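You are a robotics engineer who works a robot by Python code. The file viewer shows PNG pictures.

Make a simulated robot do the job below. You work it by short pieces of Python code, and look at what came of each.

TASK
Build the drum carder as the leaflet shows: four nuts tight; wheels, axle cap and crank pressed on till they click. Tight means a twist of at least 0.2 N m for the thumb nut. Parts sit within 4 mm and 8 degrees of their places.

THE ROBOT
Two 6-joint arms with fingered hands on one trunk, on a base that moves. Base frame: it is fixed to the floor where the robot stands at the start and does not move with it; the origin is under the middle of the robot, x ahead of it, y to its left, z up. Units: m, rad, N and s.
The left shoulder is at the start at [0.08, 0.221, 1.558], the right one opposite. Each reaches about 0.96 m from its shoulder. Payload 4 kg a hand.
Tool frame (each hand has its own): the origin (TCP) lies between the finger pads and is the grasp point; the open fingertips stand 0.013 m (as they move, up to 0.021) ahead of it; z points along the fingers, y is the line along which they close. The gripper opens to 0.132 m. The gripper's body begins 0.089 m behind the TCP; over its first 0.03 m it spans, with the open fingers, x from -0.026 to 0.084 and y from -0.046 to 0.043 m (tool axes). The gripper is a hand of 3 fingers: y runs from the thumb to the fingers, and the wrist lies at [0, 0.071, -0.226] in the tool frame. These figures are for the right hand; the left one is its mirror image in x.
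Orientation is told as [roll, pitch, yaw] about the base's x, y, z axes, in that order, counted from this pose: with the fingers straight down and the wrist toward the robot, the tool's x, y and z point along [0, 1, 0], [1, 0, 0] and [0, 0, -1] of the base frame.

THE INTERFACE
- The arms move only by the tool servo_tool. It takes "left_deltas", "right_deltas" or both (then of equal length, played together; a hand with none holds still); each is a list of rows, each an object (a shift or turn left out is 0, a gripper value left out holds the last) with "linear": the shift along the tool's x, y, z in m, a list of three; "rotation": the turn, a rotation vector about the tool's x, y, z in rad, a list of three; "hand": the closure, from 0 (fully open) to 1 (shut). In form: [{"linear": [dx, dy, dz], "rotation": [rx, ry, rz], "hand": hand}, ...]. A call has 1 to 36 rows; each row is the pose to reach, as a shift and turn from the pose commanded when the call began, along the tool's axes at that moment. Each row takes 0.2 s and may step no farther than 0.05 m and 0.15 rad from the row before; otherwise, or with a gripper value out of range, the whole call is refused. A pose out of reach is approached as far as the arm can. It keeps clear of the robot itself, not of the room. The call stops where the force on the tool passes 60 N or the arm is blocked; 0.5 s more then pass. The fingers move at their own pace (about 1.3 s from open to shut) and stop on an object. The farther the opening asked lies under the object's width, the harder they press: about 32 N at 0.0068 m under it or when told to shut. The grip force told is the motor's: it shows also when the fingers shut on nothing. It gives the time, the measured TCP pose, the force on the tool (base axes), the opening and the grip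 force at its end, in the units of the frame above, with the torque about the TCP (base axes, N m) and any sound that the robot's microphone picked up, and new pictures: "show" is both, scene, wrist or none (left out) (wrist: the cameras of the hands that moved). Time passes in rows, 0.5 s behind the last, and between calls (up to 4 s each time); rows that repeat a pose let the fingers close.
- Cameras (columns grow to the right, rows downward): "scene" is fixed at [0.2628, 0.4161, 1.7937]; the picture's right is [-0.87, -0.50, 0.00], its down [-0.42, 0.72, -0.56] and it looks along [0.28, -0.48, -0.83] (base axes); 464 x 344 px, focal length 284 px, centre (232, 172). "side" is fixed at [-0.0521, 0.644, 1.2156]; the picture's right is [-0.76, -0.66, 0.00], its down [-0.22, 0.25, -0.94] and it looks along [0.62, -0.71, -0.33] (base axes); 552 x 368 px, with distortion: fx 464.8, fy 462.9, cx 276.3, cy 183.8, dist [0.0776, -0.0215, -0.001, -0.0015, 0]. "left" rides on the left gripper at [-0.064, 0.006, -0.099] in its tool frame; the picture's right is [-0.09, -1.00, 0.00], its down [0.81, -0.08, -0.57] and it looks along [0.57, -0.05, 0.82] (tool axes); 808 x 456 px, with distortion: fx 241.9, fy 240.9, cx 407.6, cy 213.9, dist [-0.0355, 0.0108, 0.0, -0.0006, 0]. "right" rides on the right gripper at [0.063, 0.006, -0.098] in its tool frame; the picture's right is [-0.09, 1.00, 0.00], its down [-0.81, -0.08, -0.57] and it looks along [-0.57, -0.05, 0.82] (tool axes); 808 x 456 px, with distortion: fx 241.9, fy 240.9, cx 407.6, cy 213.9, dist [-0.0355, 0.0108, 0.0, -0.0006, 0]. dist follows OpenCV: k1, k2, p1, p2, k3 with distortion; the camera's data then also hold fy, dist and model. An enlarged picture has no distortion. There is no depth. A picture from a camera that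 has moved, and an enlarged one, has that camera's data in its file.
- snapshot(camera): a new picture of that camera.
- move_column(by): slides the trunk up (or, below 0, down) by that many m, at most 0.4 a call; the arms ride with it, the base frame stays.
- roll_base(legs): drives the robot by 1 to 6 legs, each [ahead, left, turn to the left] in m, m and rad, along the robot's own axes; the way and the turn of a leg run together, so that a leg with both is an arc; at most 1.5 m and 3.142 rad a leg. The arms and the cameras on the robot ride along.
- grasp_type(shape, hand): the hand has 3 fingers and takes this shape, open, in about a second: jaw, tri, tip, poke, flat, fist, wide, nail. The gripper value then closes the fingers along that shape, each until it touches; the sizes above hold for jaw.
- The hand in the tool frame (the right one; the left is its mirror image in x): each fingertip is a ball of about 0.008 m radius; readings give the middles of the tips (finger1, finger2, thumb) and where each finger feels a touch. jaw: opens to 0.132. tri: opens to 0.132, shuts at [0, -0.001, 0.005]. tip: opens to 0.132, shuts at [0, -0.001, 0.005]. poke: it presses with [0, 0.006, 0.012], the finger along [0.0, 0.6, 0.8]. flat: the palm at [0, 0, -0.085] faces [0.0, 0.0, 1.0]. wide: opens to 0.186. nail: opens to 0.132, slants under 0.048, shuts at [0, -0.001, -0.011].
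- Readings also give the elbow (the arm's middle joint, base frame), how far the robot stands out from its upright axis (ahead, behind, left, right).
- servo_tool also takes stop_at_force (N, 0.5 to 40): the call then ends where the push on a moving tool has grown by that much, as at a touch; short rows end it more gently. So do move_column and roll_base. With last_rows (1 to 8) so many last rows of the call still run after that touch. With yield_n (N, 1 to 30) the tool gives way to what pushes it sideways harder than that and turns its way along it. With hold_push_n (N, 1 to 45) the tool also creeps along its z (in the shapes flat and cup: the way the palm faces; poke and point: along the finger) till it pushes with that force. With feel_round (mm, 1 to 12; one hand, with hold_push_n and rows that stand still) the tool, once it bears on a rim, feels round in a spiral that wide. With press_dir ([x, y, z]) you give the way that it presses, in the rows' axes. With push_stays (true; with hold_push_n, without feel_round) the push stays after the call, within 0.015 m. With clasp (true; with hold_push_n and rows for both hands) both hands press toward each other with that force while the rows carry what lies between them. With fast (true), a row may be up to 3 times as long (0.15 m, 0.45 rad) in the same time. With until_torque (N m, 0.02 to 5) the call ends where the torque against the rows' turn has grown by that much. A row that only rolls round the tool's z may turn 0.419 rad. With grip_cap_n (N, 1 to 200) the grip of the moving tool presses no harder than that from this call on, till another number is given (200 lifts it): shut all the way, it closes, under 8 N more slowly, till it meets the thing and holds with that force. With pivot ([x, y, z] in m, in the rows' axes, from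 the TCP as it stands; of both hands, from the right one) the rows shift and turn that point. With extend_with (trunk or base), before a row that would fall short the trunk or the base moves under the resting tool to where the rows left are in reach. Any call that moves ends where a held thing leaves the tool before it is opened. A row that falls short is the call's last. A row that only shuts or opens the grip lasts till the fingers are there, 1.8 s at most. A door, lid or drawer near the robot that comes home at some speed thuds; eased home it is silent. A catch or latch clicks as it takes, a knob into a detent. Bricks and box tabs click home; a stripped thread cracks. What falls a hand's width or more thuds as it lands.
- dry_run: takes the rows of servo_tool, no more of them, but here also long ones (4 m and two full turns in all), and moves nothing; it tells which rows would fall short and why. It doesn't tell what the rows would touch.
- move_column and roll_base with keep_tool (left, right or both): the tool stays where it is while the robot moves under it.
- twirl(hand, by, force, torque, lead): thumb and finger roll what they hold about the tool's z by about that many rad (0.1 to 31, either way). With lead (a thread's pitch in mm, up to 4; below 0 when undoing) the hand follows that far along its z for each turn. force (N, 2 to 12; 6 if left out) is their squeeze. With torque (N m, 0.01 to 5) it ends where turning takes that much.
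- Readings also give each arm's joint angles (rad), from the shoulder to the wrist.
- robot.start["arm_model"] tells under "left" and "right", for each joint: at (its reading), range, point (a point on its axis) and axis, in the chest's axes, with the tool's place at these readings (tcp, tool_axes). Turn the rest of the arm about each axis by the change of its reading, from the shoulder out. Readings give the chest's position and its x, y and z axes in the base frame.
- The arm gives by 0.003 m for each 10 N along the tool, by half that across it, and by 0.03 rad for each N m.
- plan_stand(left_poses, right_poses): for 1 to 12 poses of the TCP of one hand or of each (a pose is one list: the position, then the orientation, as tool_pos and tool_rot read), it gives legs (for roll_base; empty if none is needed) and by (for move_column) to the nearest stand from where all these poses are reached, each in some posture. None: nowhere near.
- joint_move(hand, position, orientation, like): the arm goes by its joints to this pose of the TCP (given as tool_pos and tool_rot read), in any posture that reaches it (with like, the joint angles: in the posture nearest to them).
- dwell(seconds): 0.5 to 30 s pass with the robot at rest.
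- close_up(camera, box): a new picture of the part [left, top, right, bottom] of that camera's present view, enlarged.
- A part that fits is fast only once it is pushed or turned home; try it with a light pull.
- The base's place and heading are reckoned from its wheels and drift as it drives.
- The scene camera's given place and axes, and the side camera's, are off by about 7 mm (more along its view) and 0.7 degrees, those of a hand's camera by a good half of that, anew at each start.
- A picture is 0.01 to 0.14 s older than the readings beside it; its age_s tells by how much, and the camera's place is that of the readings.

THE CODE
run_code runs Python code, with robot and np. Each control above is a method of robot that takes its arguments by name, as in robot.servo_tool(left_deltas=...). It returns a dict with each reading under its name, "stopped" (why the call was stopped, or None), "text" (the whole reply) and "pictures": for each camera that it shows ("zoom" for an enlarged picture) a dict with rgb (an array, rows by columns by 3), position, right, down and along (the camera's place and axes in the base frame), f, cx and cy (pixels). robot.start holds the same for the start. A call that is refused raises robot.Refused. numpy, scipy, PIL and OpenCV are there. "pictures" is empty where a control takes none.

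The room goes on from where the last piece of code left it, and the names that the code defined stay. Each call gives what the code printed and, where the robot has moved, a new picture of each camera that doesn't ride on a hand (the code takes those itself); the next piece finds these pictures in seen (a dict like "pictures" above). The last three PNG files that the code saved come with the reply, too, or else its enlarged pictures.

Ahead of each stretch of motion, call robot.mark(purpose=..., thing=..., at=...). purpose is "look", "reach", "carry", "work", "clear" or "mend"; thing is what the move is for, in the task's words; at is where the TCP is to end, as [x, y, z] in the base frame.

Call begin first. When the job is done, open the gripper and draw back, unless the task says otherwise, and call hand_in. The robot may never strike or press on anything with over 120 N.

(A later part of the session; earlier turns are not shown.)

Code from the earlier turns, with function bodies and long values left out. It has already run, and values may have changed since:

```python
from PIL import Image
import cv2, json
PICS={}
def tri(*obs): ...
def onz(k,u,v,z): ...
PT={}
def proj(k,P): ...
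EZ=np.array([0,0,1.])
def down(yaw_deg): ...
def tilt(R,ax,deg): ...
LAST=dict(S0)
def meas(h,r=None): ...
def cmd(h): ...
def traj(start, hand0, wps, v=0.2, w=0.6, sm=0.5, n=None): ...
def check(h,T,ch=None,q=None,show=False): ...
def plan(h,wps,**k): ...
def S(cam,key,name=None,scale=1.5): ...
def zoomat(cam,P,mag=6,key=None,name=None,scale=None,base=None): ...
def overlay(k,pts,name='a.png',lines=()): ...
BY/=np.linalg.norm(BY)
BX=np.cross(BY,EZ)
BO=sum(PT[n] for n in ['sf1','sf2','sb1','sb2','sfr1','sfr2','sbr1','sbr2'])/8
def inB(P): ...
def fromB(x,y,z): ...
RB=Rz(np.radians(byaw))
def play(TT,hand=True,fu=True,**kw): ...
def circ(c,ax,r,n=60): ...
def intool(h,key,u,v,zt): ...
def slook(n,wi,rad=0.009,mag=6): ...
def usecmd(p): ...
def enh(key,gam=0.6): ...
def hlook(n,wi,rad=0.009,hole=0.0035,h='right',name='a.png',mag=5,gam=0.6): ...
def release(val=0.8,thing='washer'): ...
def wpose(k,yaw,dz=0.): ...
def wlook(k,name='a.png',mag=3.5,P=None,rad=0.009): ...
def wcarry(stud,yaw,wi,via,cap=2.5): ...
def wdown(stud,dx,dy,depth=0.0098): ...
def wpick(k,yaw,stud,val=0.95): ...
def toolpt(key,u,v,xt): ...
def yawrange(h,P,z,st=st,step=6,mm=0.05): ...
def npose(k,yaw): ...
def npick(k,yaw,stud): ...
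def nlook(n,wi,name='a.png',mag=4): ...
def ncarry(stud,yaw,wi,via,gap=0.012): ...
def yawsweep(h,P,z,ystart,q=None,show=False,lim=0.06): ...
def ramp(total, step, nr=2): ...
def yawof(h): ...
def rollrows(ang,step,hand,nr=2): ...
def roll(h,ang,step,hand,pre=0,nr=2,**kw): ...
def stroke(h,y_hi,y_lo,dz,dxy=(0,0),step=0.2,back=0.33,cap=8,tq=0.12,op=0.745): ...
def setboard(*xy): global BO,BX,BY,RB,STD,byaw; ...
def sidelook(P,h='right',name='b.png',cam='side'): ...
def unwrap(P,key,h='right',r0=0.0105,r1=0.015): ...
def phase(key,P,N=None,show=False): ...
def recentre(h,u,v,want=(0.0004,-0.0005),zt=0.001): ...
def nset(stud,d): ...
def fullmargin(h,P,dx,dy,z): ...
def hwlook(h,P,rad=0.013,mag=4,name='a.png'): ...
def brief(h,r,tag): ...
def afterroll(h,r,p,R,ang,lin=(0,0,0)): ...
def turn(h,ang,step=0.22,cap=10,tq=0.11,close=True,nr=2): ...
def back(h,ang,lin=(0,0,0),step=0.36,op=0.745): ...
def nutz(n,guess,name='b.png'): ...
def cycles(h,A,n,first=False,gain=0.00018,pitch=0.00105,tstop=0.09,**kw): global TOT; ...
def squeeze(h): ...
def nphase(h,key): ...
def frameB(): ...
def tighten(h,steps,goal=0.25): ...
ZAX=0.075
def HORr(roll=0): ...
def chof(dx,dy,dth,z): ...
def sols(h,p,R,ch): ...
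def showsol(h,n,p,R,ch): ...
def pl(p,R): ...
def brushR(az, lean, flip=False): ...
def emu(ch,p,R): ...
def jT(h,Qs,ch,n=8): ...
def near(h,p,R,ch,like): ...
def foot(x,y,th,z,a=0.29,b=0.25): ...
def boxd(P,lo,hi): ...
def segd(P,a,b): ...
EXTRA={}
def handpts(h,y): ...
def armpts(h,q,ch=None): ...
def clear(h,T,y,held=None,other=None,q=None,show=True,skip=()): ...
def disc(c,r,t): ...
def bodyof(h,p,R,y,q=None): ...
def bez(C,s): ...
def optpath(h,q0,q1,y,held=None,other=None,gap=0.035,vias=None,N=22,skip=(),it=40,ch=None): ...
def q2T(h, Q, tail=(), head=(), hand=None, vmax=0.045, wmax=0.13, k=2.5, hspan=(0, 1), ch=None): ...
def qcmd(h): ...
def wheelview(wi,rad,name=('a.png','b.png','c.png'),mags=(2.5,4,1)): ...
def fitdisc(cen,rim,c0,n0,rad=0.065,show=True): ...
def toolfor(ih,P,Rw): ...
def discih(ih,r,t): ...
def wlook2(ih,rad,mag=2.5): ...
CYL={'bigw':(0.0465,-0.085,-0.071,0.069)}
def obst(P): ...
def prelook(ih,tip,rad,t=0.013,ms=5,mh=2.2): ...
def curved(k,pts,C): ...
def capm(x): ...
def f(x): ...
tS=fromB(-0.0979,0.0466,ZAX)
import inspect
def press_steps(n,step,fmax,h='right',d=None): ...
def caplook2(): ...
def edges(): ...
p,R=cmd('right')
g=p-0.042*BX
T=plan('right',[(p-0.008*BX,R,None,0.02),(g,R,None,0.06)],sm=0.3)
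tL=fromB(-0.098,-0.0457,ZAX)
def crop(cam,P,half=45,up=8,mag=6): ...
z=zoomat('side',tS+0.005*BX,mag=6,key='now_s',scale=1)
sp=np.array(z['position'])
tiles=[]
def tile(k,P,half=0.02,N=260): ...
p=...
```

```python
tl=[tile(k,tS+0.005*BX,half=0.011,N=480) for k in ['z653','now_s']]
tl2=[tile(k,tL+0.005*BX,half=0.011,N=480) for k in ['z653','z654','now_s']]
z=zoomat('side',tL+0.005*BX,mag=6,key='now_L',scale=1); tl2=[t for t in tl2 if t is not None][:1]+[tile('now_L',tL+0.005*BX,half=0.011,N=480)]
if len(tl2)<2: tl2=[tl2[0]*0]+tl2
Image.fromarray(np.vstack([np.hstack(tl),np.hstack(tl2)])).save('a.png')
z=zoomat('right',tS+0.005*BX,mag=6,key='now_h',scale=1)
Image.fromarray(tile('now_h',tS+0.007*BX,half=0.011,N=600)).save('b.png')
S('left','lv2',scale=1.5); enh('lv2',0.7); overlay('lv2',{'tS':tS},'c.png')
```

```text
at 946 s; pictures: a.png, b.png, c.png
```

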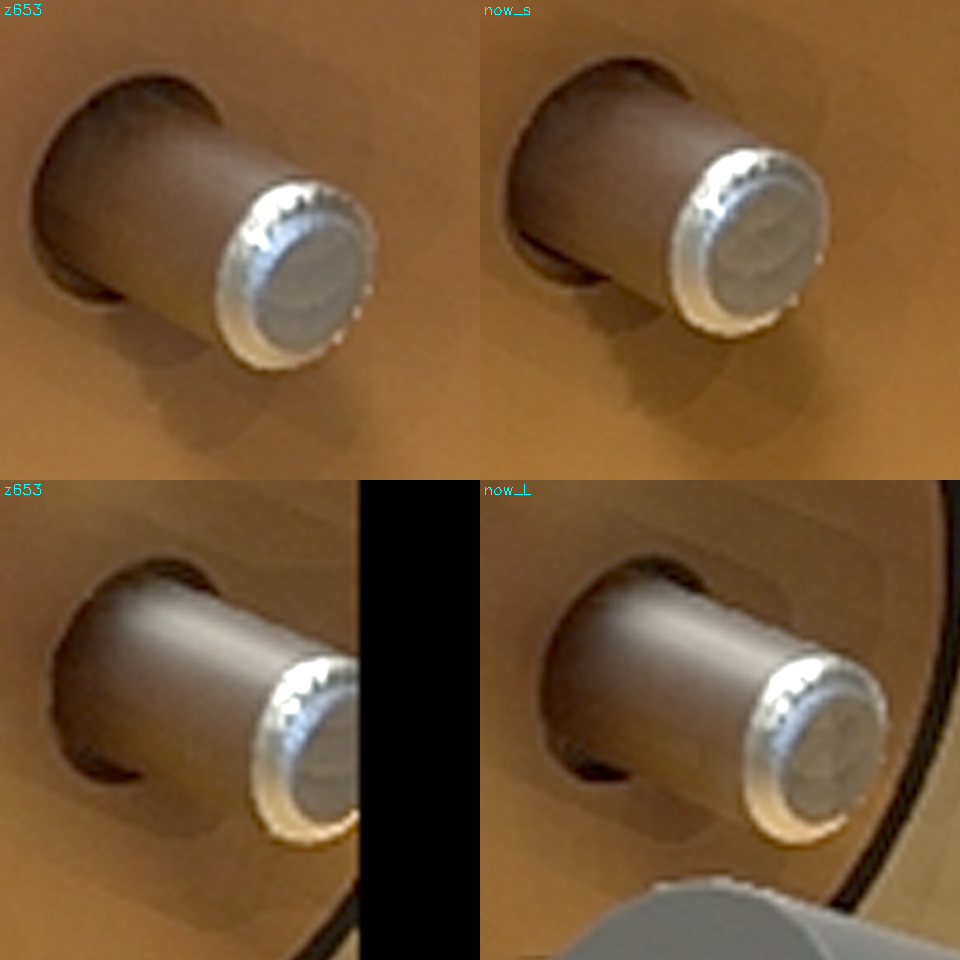

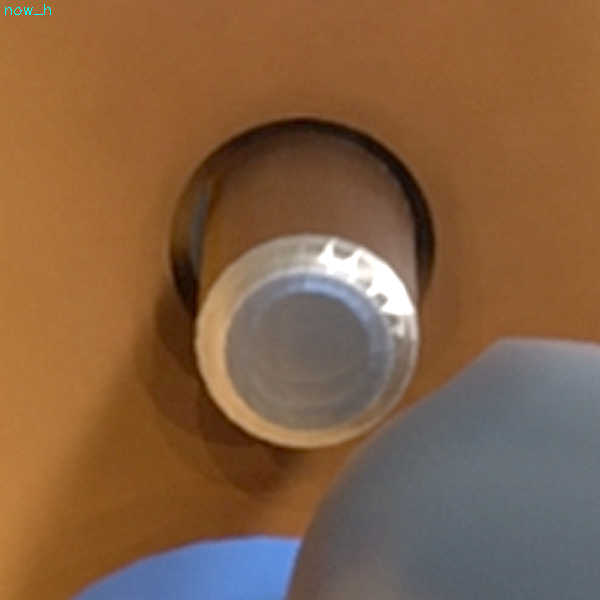

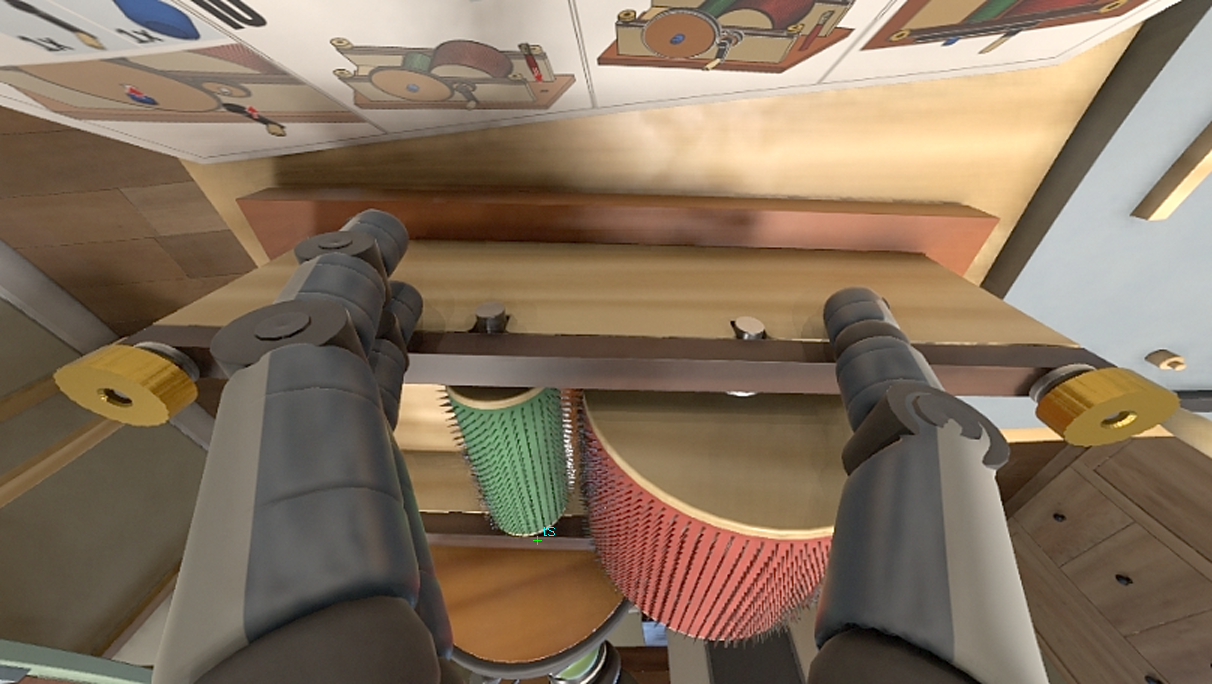

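```python
print(CYL); print(EXTRA)
for k in ['now_s']:
    p=PICS[k]; s=p['scale']; P=tS+0.005*BX; e=np.linalg.norm(proj(k,P+0.011*EZ)-proj(k,P))/s
    print('px/mm in tile', (proj(k,P-0.001*BX)-proj(k,P))/s*240/e, (proj(k,P+0.001*BY)-proj(k,P))/s*240/e,(proj(k,P+0.001*EZ)-proj(k,P))/s*240/e)
print({k:(inB(v)*1000).round(1) for k,v in PT.items() if np.linalg.norm(inB(v)[:2])<0.2})
tl=[tile('sx',tS+0.02*BX,half=0.022,N=700)]
Image.fromarray(np.hstack(tl)).save('a.png')
zoomat('left',fromB(0.065,0.0466,ZAX),mag=6,key='l_a',scale=1.3); enh('l_a',0.7); overlay('l_a',{},'b.png')
zoomat('left',fromB(0.065,-0.0457,ZAX),mag=6,key='l_b',scale=1.3); enh('l_b',0.7); overlay('l_b',{},'c.png')
```

```text
{'bigw': (0.0465, -0.085, -0.071, 0.069), 'smallw': (-0.0465, -0.085, -0.071, 0.0225)}
{'crank': ([0.484, -0.29, 0.81], [0.507, -0.208, 0.873])}
px/mm in tile [14.1271  7.3889] [-19.6476   7.2419] [ -1.2583 -21.6832]
{'L1': array([105. ,  46. , 113.8]), 'L2': array([103.1,  69.6, 113.4]), 'Lt': array([-44.8,  47.8, 113.8]), 'm1': array([10.4, 95.9,  0.2]), 'm2': array([-12. ,  95.6,   0.1]), 'm3': array([-12.3, 138.2,   0.1]), 'm4': array([  9.8, 138.3,   0.1]), 'sb1': array([ 68.6, 165.8,  -0. ]), 'sb2': array([ 52.3, 165.6,   0.2]), 'sf1': array([-55.4, 164.4,   0.1]), 'sf2': array([-71.6, 164.3,   0.2]), 'hole': array([   2.4, -166.1,    0.2]), 'sbr1': array([  72.7, -166.9,    0.1]), 'sbr2': array([  56.3, -167. ,    0.1]), 'sfr1': array([ -51.6, -168.1,    0.2]), 'sfr2': array([ -68. , -168.3,    0.1])}
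at 946 s; pictures: a.png, b.png, c.png
```

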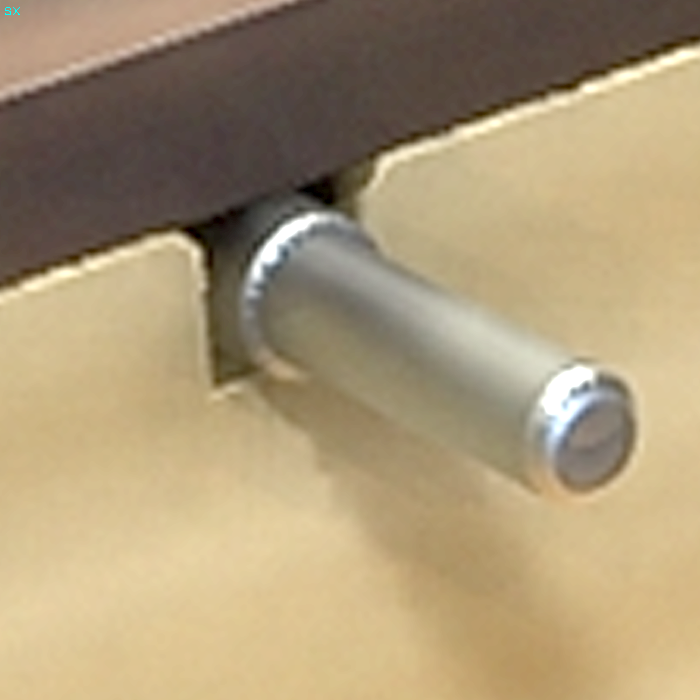

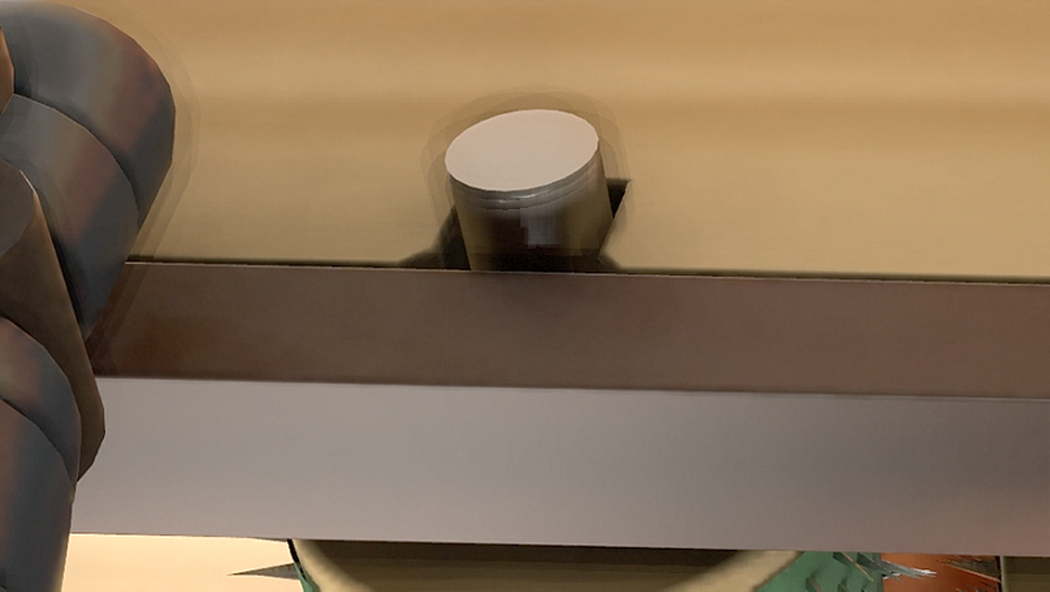

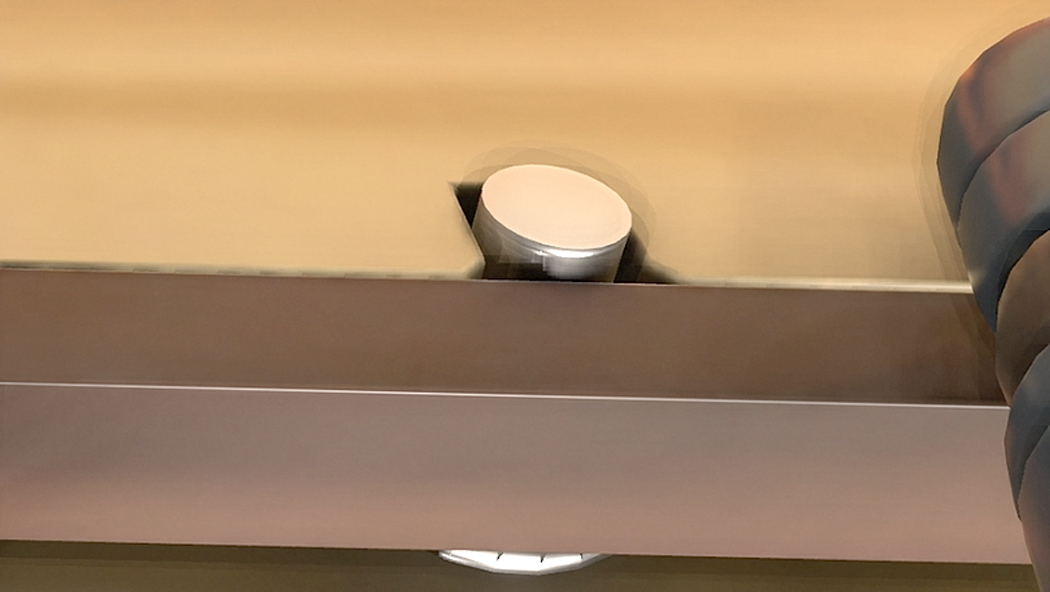

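```python
for k in ['l_a','l_b']: usecmd(PICS[k]) if False else None
zax=BO[2]+ZAX
sS=onz('l_a',523,150,zax); sL=onz('l_b',556,206,zax)
print('stub small',inB(sS)*1000,'large',inB(sL)*1000)
# rail top outer/inner edges
for k,pts in [('l_a',[(520,385),(520,545)]),('l_b',[(556,393),(556,552)])]:
    print(k,[ (inB(onz(k,u,v,BO[2]+0.093))*1000).round(1) for u,v in pts])
print('rail bottom edge',[(inB(onz(k,u,v,BO[2]+0.081))*1000).round(1) for k,u,v in [('l_a',520,271),('l_b',556,282)]])
p,R=cmd('left'); print('left cmd B',inB(p)*1000,'meas',inB(meas('left')[0])*1000)
print([(inB(p+R@np.array(t))*1000).round(1) for t in LAST['left_fingertips']])
```

```text
stub small [77.1859 44.8354 75.    ] large [ 72.7585 -46.505   75.    ]
l_a [array([71.9, 40.9, 93. ]), array([58. , 43.3, 93. ])]
l_b [array([ 71.3, -41.3,  93. ]), array([ 57.4, -44.7,  93. ])]
rail bottom edge [array([71.5, 44.3, 81. ]), array([ 70.7, -45.2,  81. ])]
left cmd B [86.595  -0.5712 86.4358] meas [87.4192 -0.9185 86.8358]
[array([103.6,  72. ,  82.2]), array([80.1, 74.7, 81.4]), array([ 80.7, -75. ,  81.6])]
at 946 s; pictures: none, as the robot has not moved
```

```python
RLb=tilt(down(78.5),BY,5)
print('tool z in B',RLb[:,2]@RB)
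hb=0.435; yb=0.0745-(0.0745-0.008)*hb
tipsL=[np.array([-0.012,yb,0.005]),np.array([0.012,yb,0.005]),np.array([0,-yb-0.0005,0.0043])]
mid=(tipsL[1]+tipsL[2])/2
def leftat(x): return fromB(x,-0.0003,ZAX-0.0008)-RLb@mid
pL=leftat(0.089); print([(inB(pL+RLb@t)*1000).round(1) for t in tipsL])
p,R=cmd('left')
TL=plan('left',[(p+0.010*BX,None,0.05),(pL,RLb,hb)],v=0.05,sm=0.4)
check('left',TL); clear('left',TL,yb); print(len(TL))
for t in TL:
    y=0.0745-(0.0745-0.008)*t[2]; print((inB(t[0]+t[1]@np.array([0.012,y,0.005]))*1000).round(1),(inB(t[0]+t[1]@np.array([0,-y,0.005]))*1000).round(1))
```

```text
tool z in B [-0.0872  0.     -0.9962]
[array([112.7,  42.8,  71.8]), array([89. , 45.9, 73.8]), array([ 89. , -46.5,  74.6])]
 check left 6 rows; margin(row,joint) (np.float64(0.436), 1, 4) max dq 0.11 ik err 0.0 q end [-0.41  0.83  0.48  0.69 -1.54  1.34]
 clear left {'axles': (np.float64(-0.002), 0, 0), 'frame': (np.float64(0.002), 0, 0), 'drum': (np.float64(0.018), 0, 10), 'leaf': (np.float64(0.042), 5, 13)}
6
[82.4 73.9 81.6] [ 83.2 -74.1  81.2]
[87.  70.4 81. ] [ 87.7 -70.6  80.7]
[89.9 63.5 79.2] [ 90.1 -63.7  79. ]
[89.7 54.7 76.5] [ 89.4 -54.8  76.4]
[89.2 48.  74.5] [ 89.  -48.2  74.5]
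[89.  45.9 73.8] [ 89.  -46.   73.9]
at 946 s; pictures: none, as the robot has not moved
```

```python
p,R=cmd('right'); g=p+0.034*BX
robot.mark(purpose='mend',thing='large wheel and axle cap',at=list(map(float,g)))
TR=plan('right',[(g,R)],v=0.04,sm=0.4)
r=play({'left':TL,'right':TR}); print(LAST['left_fingertips'],LAST['right_fingertips'],inB(meas('right')[0])*1000)
tS2=tS+0.002*BX
z=zoomat('side',tS-0.005*BX,mag=6,key='sw',scale=2); enh('sw',0.6); overlay('sw',{' ':tS2},'a.png')
z=zoomat('right',tS,mag=6,key='hw',scale=1.3); usecmd(z); enh('hw',0.7); overlay('hw',{' ':tS2},'b.png')
zoomat('left',fromB(0.075,0,ZAX),mag=2.2,key='lv2',scale=1.5); enh('lv2',0.7); overlay('lv2',{},'c.png')
```

```text
t 947.5 stopped: None | chest z 1.4759
  left [0.6629 0.1618 0.9026] rpy [ 4.87  0.86 78.61] F [-0.1, -0.1, -0.1] T [-0.01, -0.01, 0.01] w 0.0722 gf 0.1 q [-0.41  0.81  0.52  0.69 -1.55  1.36]
  right [0.451  0.2253 0.895 ] rpy [ 90.7  -59.93 -92.48] F [-0.1, -0.7, 0.2] T [-0.02, 0.01, 0.02] w 0.0087 gf 4.6 q [-1.23  0.    1.24 -1.07 -1.11  2.32]
  > right_touch: [[0.006, 0.0091, 0.0041], [-0.0061, 0.0082, 0.0063], [0.0002, -0.006, 0.0048]]
  > left joints allow a turn about the tool's z of: [0.0, -1.396]
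  > right joints allow a turn about the tool's z of: [0.524, -1.745]
[[-0.0116, 0.0431, 0.006], [0.0126, 0.044, 0.0044], [0.0001, -0.0456, 0.0044]] [[0.0114, 0.0134, 0.005], [-0.0124, 0.0118, 0.0047], [0.0, -0.0126, 0.004]] [-119.0191   48.5015   70.7358]
at 948 s; pictures: scene, side, a.png, b.png, c.png
```

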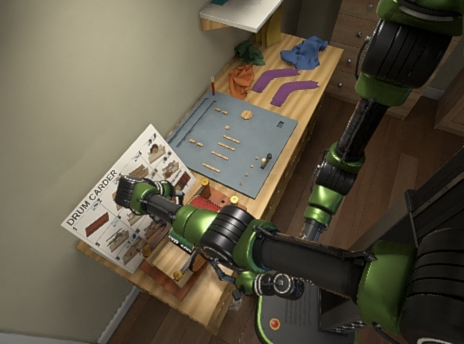

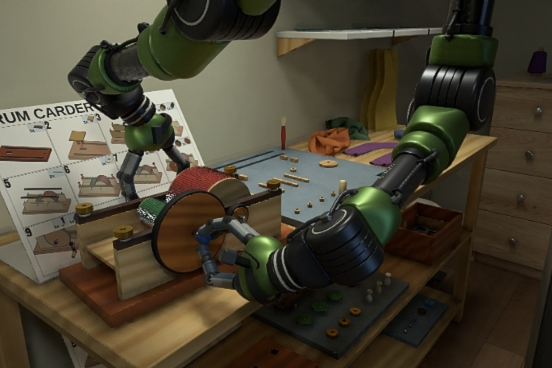

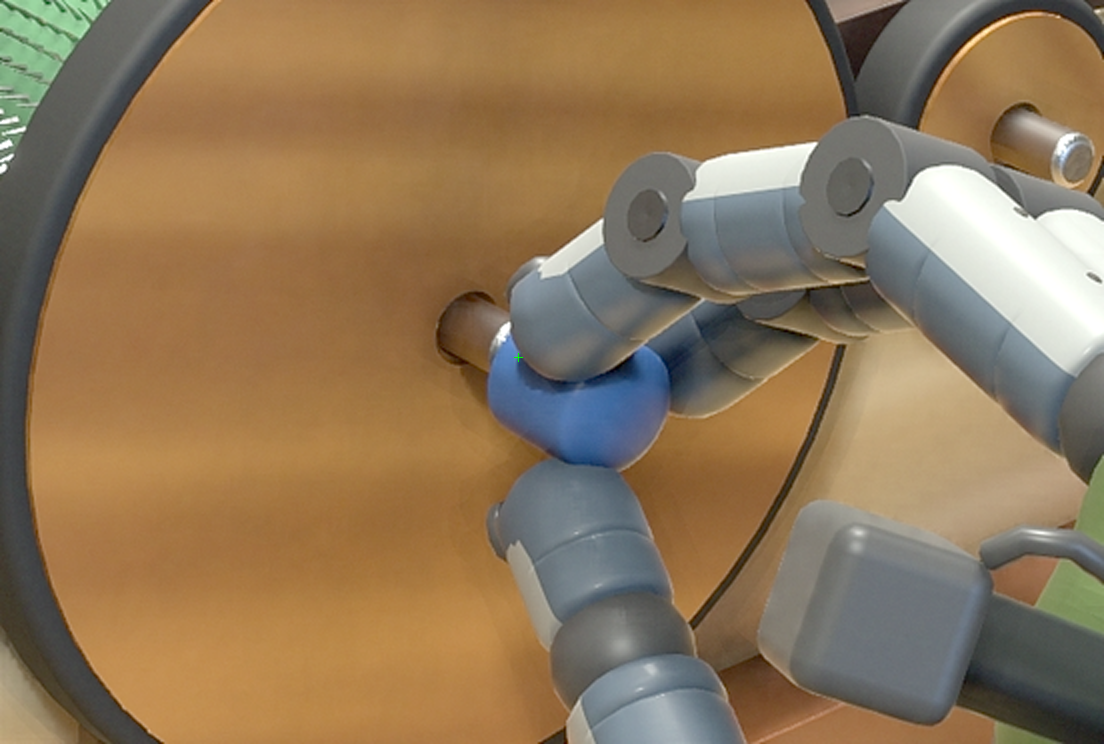

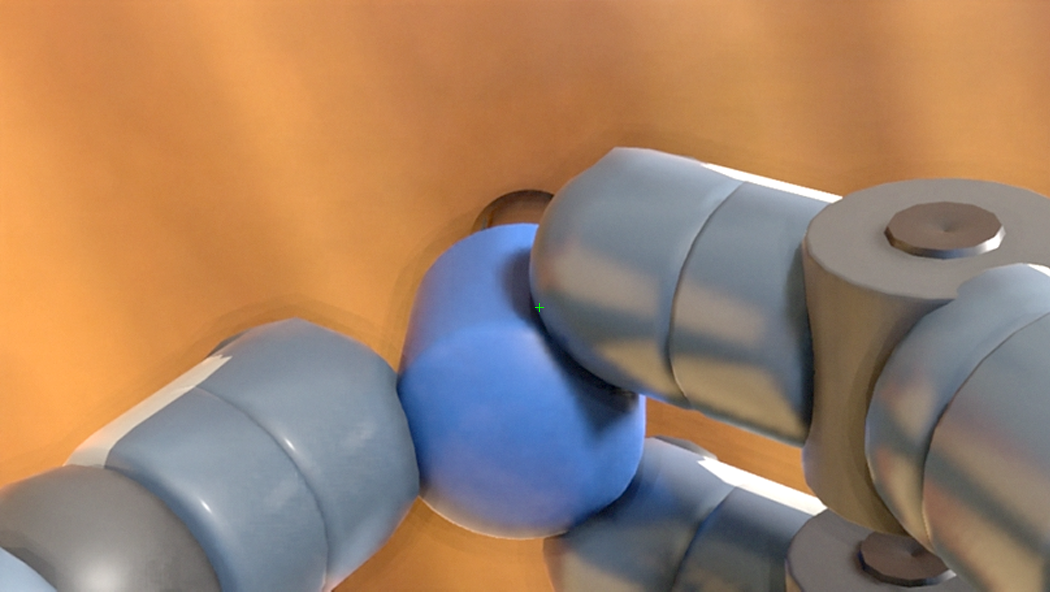

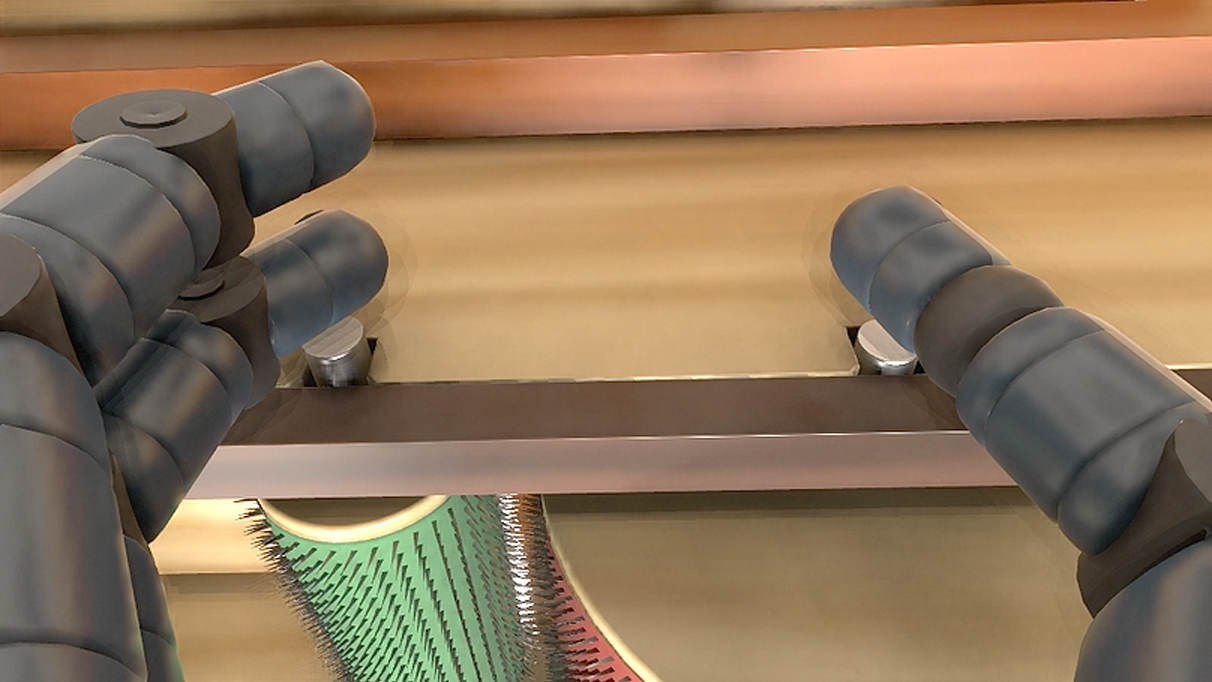

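```python
p,R=cmd('right'); g=p+0.0135*BX
robot.mark(purpose='mend',thing='axle cap',at=list(map(float,g)))
T=plan('right',[(g,R)],v=0.015,sm=0.2)
r=play({'right':T},stop_at_force=2.5); print(LAST['right_fingertips'],inB(meas('right')[0])*1000); edges(); caplook2()
```

```text
t 949.0 stopped: None | chest z 1.4759
  right [0.4663 0.2236 0.8959] rpy [ 90.7  -59.93 -92.48] F [0.0, 0.0, 0.2] T [-0.03, 0.07, -0.01] w 0.0086 gf 5.0 q [-1.19  0.    1.25 -1.07 -1.08  2.3 ]
  > right_touch: [[0.0075, 0.0091, 0.0031], [-0.0071, 0.0084, 0.0058], [0.0001, -0.0056, 0.0052]]
  > right joints allow a turn about the tool's z of: [0.524, -1.745]
[[0.0114, 0.0134, 0.005], [-0.0124, 0.0118, 0.0047], [0.0, -0.0126, 0.004]] [-103.6411   47.797    71.6358]
wheel edge 26 cap edge 430 diff 404
at 949 s; pictures: scene, side, a.png, b.png
```

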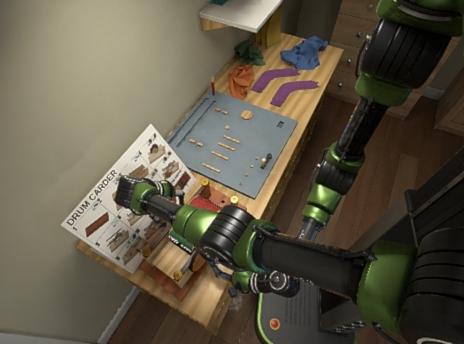

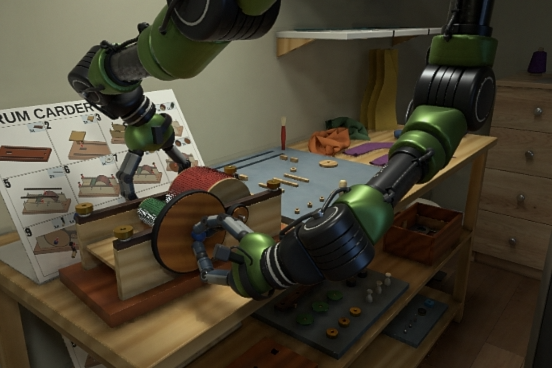

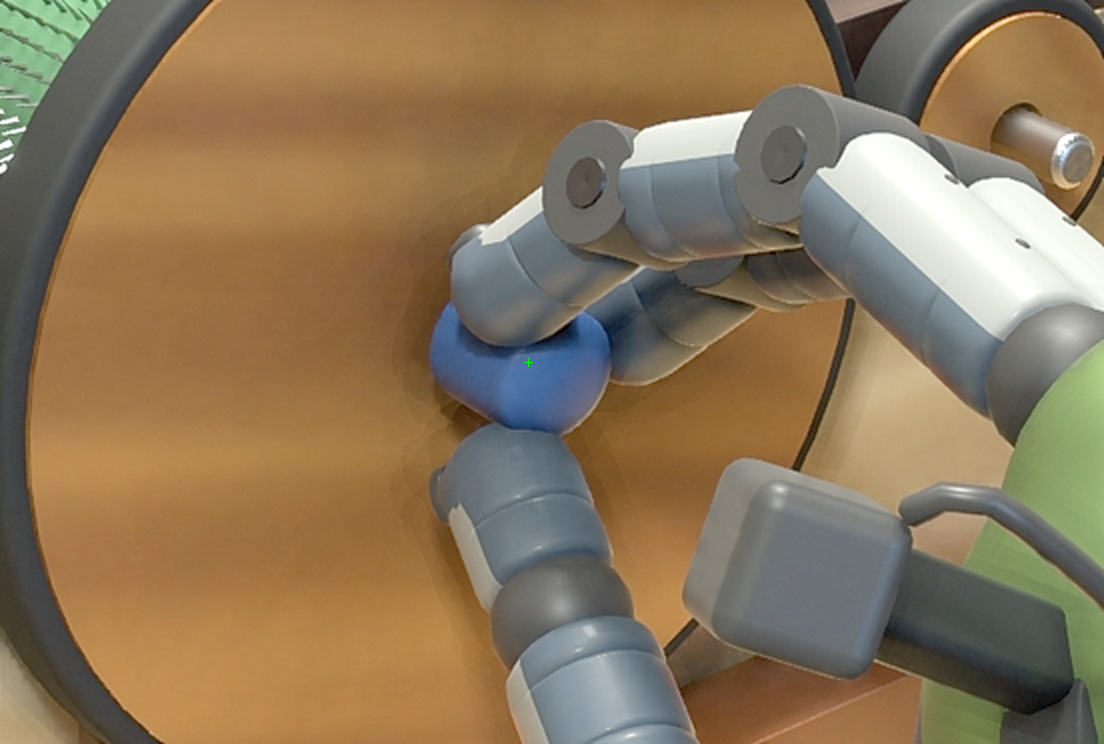

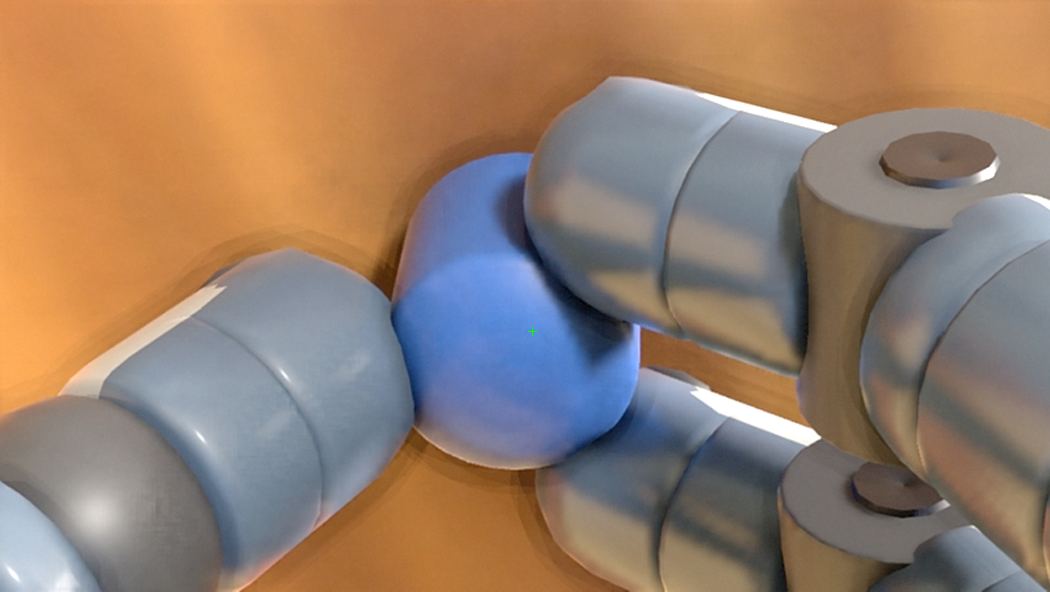

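```python
p,R=cmd('right'); Rn=HORr(-60)
ax=fromB(0,0.0462,ZAX+0.0003)   # axle line
g=ax+BX*(-0.1095)-Rn@np.array([0,0.003,0])
robot.mark(purpose='mend',thing='large wheel',at=list(map(float,g)))
p1=p+0.002*BX
T=[(p1,R,1.0),(p1,R,1.0),(p1,R,0.86),(p1,R,0.76)]+traj((p1,R),0.76,[(g,Rn,0.72)],v=0.03,sm=0.3)
r=play({'right':T}); print(LAST['right_fingertips'],inB(meas('right')[0])*1000); edges()
p,R=cmd('left'); g=p-0.010*BX
robot.mark(purpose='mend',thing='small drum',at=list(map(float,g)))
T=plan('left',[(g,R)],v=0.009,sm=0.2); r=play({'left':T},stop_at_force=3); print(LAST['left_fingertips'],inB(meas('left')[0])*1000); edges(); caplook2()
zoomat('left',fromB(0.075,0,ZAX),mag=2.2,key='lv2',scale=1.5); enh('lv2',0.7); overlay('lv2',{},'c.png')
```

```text
t 951.8 stopped: None | chest z 1.4759
  right [0.4618 0.2244 0.8977] rpy [ 90.58 -59.99 -94.31] F [-0.1, -0.1, -0.6] T [0.01, 0.0, -0.04] w 0.036 gf 0.0 q [-1.21  0.02  1.23 -1.07 -1.12  2.32]
  > right joints allow a turn about the tool's z of: [0.524, -1.745]
[[0.0122, 0.0256, 0.0055], [-0.0116, 0.026, 0.0053], [0.0002, -0.0276, 0.0037]] [-108.1835   48.3036   73.4358]
wheel edge 26 cap edge 422 diff 396
t 953.6 stopped: None | chest z 1.4759
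  left [0.6539 0.1618 0.9025] rpy [ 4.93  0.92 78.61] F [1.1, 0.5, -0.2] T [-0.01, -0.02, -0.07] w 0.0745 gf 0.0 q [-0.41  0.74  0.65  0.69 -1.6   1.4 ]
  > left_touch: [-, [0.0178, 0.0436, 0.0059], -]
  > left joints allow a turn about the tool's z of: [0.175, -1.396]
[[-0.0115, 0.045, 0.0067], [0.0127, 0.0449, 0.0055], [0.0003, -0.0466, 0.0042]] [87.7186 -0.8991 78.2358]
wheel edge 34 cap edge 430 diff 396
at 954 s; pictures: scene, side, a.png, b.png, c.png
```

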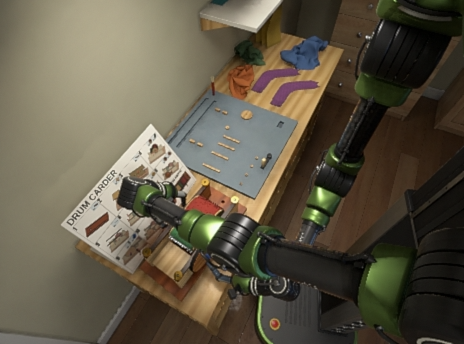

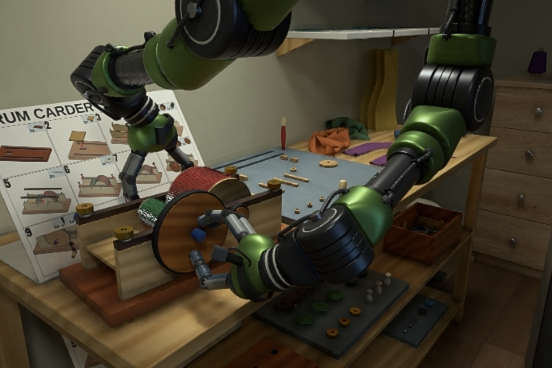

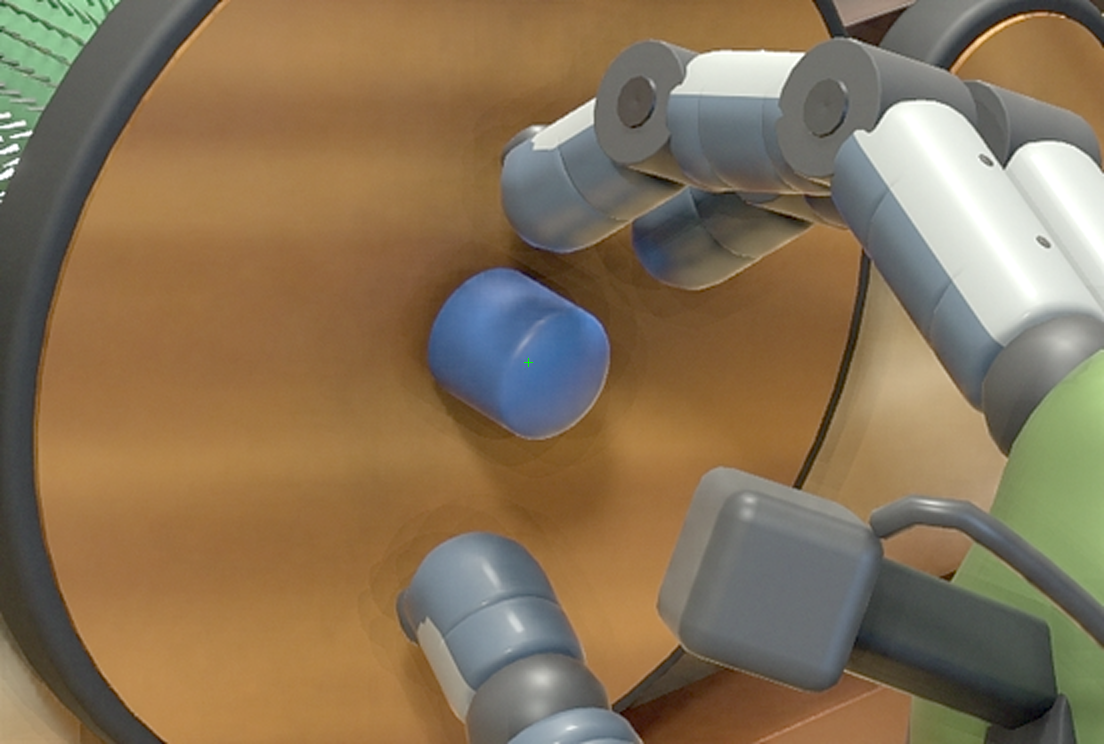

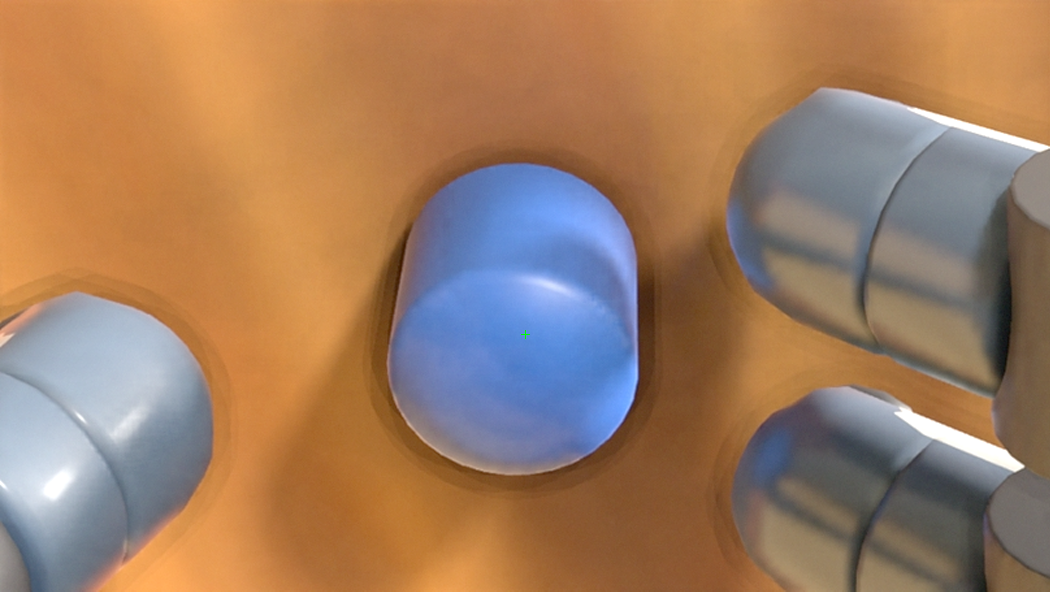

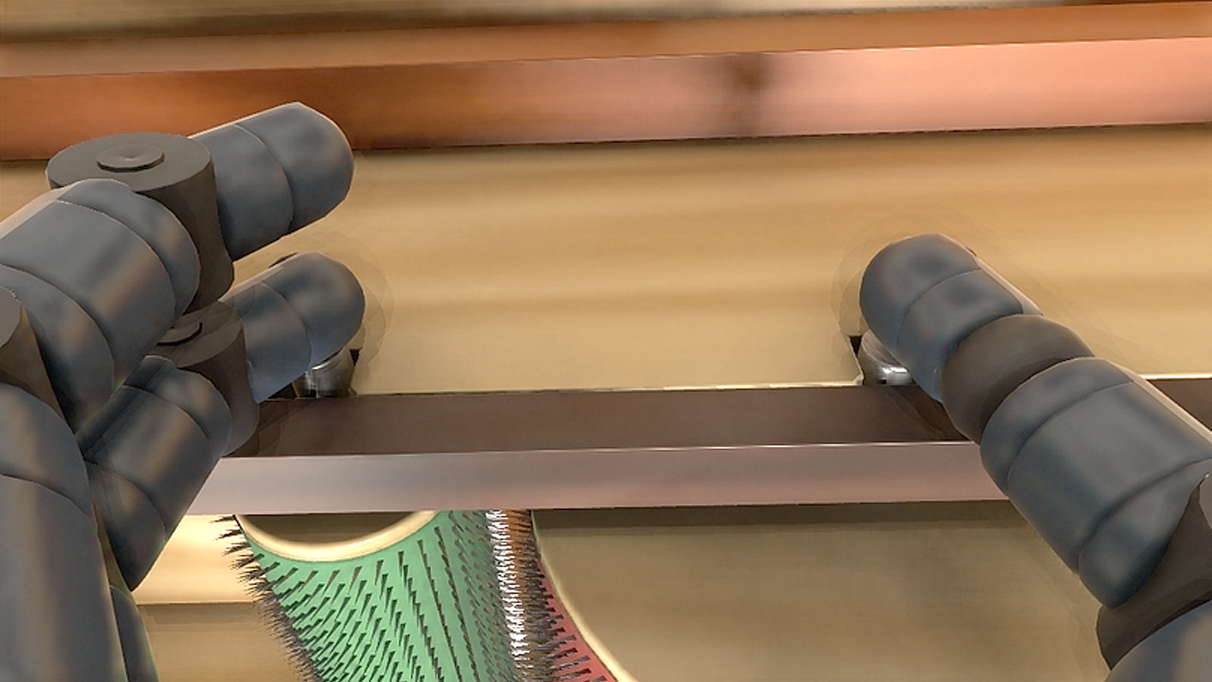

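```python
p,R=cmd('left'); g=p-0.005*BX
robot.mark(purpose='mend',thing='small drum',at=list(map(float,g)))
T=plan('left',[(g,R)],v=0.008,sm=0.2); r=play({'left':T+[T[-1]]*2},stop_at_force=3,fu=False); print(LAST['left_fingertips'],inB(meas('left')[0])*1000); edges(); caplook2()
zoomat('left',fromB(0.075,0,ZAX),mag=2.2,key='lv2',scale=1.5); enh('lv2',0.7); overlay('lv2',{},'c.png')
```

```text
t 955.2 stopped: None | chest z 1.4759
  left [0.6491 0.1631 0.9029] rpy [ 4.93  0.74 78.78] F [2.1, -0.4, 0.5] T [0.01, 0.0, 0.02] w 0.0747 gf 0.0 q [-0.4   0.72  0.7   0.69 -1.62  1.41]
  > left_mean force: [2.92, -0.99, 0.46]
  > left_touch: [-, [0.0179, 0.0451, 0.0056], [0.0084, -0.0479, 0.003]]
  > right_mean force: [-0.03, -0.32, 0.08]
  > left joints allow a turn about the tool's z of: [0.349, -1.396]
[[-0.0115, 0.045, 0.0067], [0.0119, 0.0459, 0.0054], [-0.0005, -0.0474, 0.0051]] [82.8444  0.087  78.6358]
wheel edge 58 cap edge 452 diff 394
at 955 s; pictures: scene, side, a.png, b.png, c.png
```

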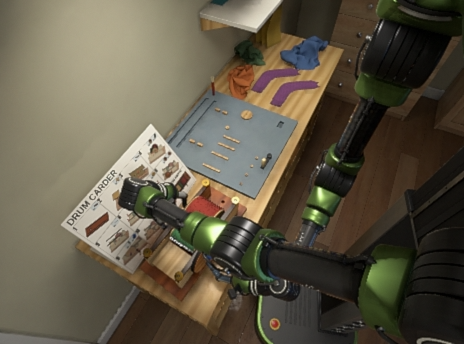

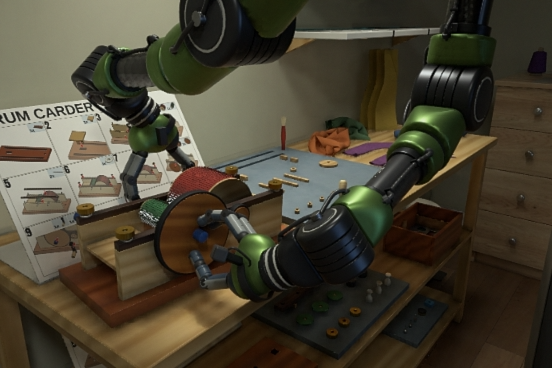

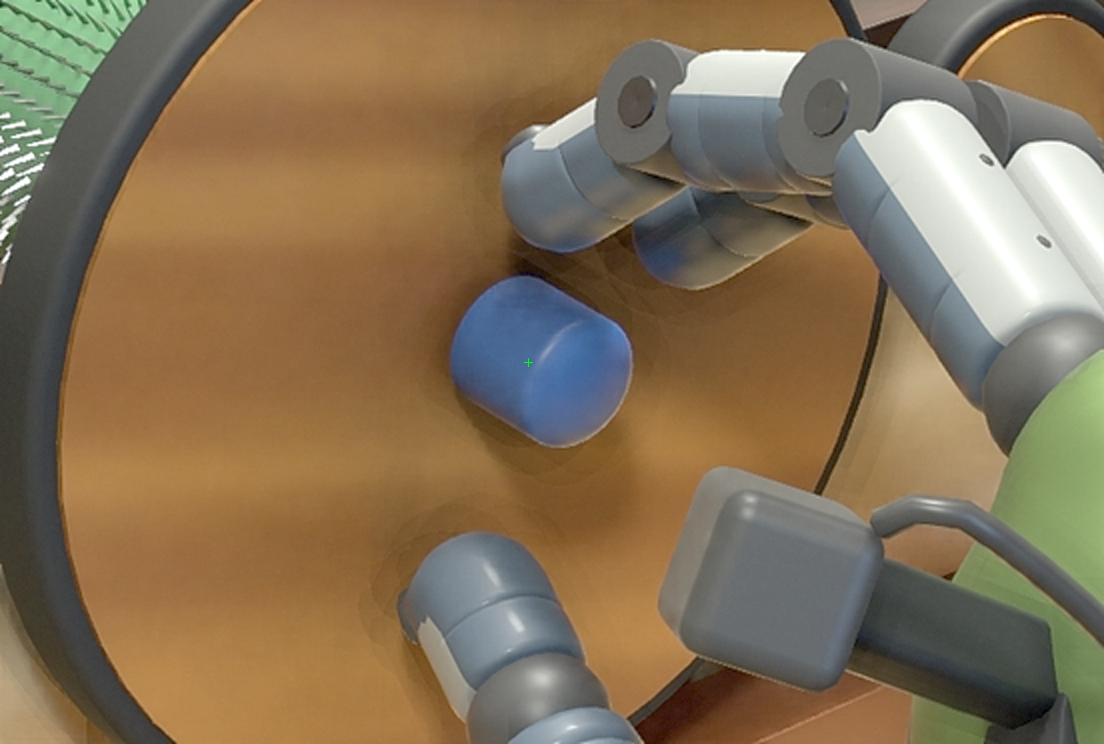

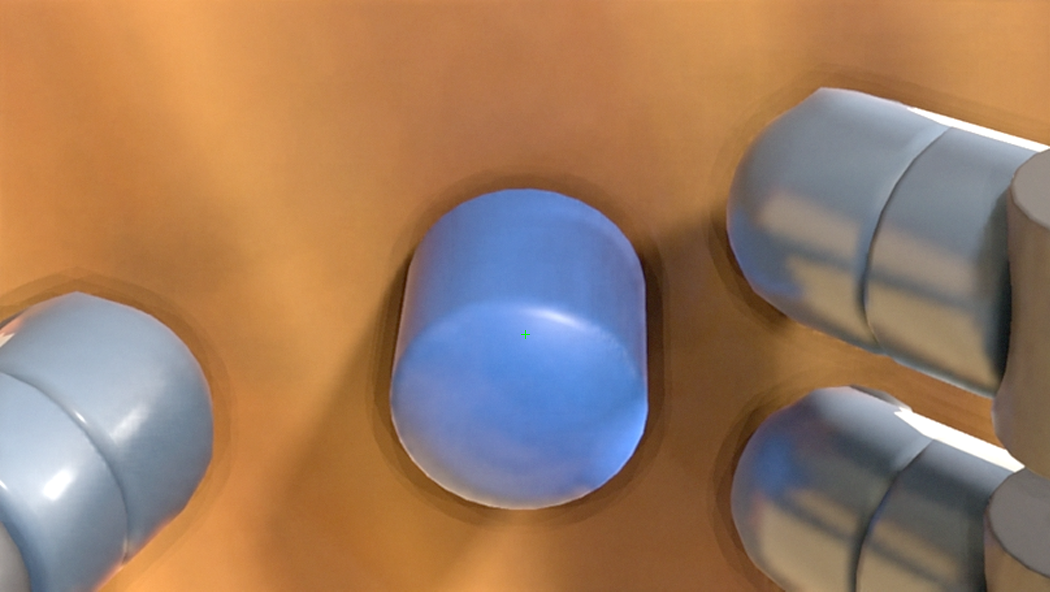

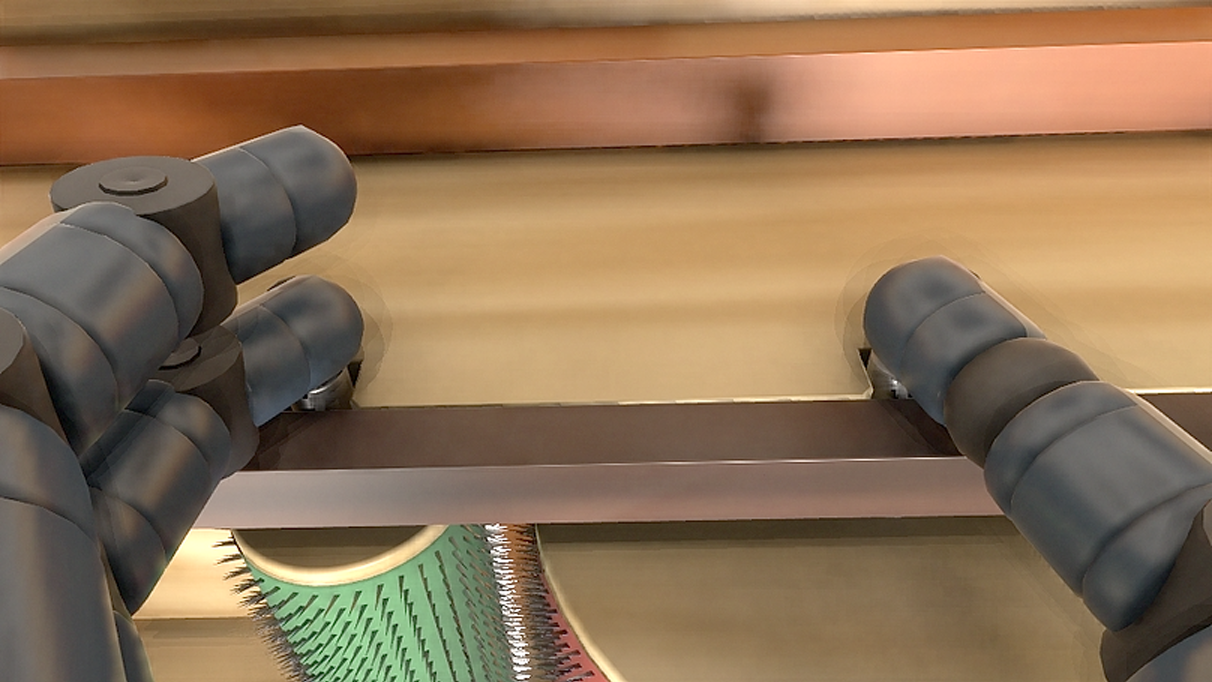

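```python
p,R=cmd('right')
robot.mark(purpose='work',thing='large wheel',at=list(map(float,p+0.009*BX)))
T=plan('right',[(p+0.011*BX,R)],v=0.007,sm=0.2); r=play({'right':T},stop_at_force=6,fu=False); print(LAST['right_fingertips'],inB(meas('right')[0])*1000,'left F',LAST['left_force']); edges(); caplook2()
```

```text
t 957.8 stopped: stopped in row 9 (right hand): the force on the tool changed by as much as was asked; the commanded pose now lies on the row's line, as far along as the tool got | chest z 1.4759
  right [0.4688 0.2222 0.897 ] rpy [ 90.36 -59.99 -94.25] F [-2.4, -0.1, -0.6] T [-0.02, 0.02, 0.04] w 0.0374 gf 0.0 q [-1.18  0.02  1.23 -1.07 -1.11  2.31]
  > left_touch: [-, [0.018, 0.0439, 0.0047], [0.0081, -0.0483, 0.0036]]
  > right_touch: [-, -, [-0.001, -0.029, 0.0148]]
  > right joints allow a turn about the tool's z of: [0.524, -1.745]
  > heard: snap
  > stopped in row 9 (right hand): the force on the tool changed by as much as was asked; the commanded pose now lies on the row's line, as far along as the tool got
  (on line) [0.4689 0.2234 0.8971]
[[0.0126, 0.0273, 0.0051], [-0.0121, 0.0266, 0.005], [0.0002, -0.0276, 0.0037]] [-101.0556   46.5621   72.7358] left F [4.3, -0.1, -0.5]
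wheel edge 40 cap edge 442 diff 402
at 958 s; pictures: scene, side, a.png, b.png
```

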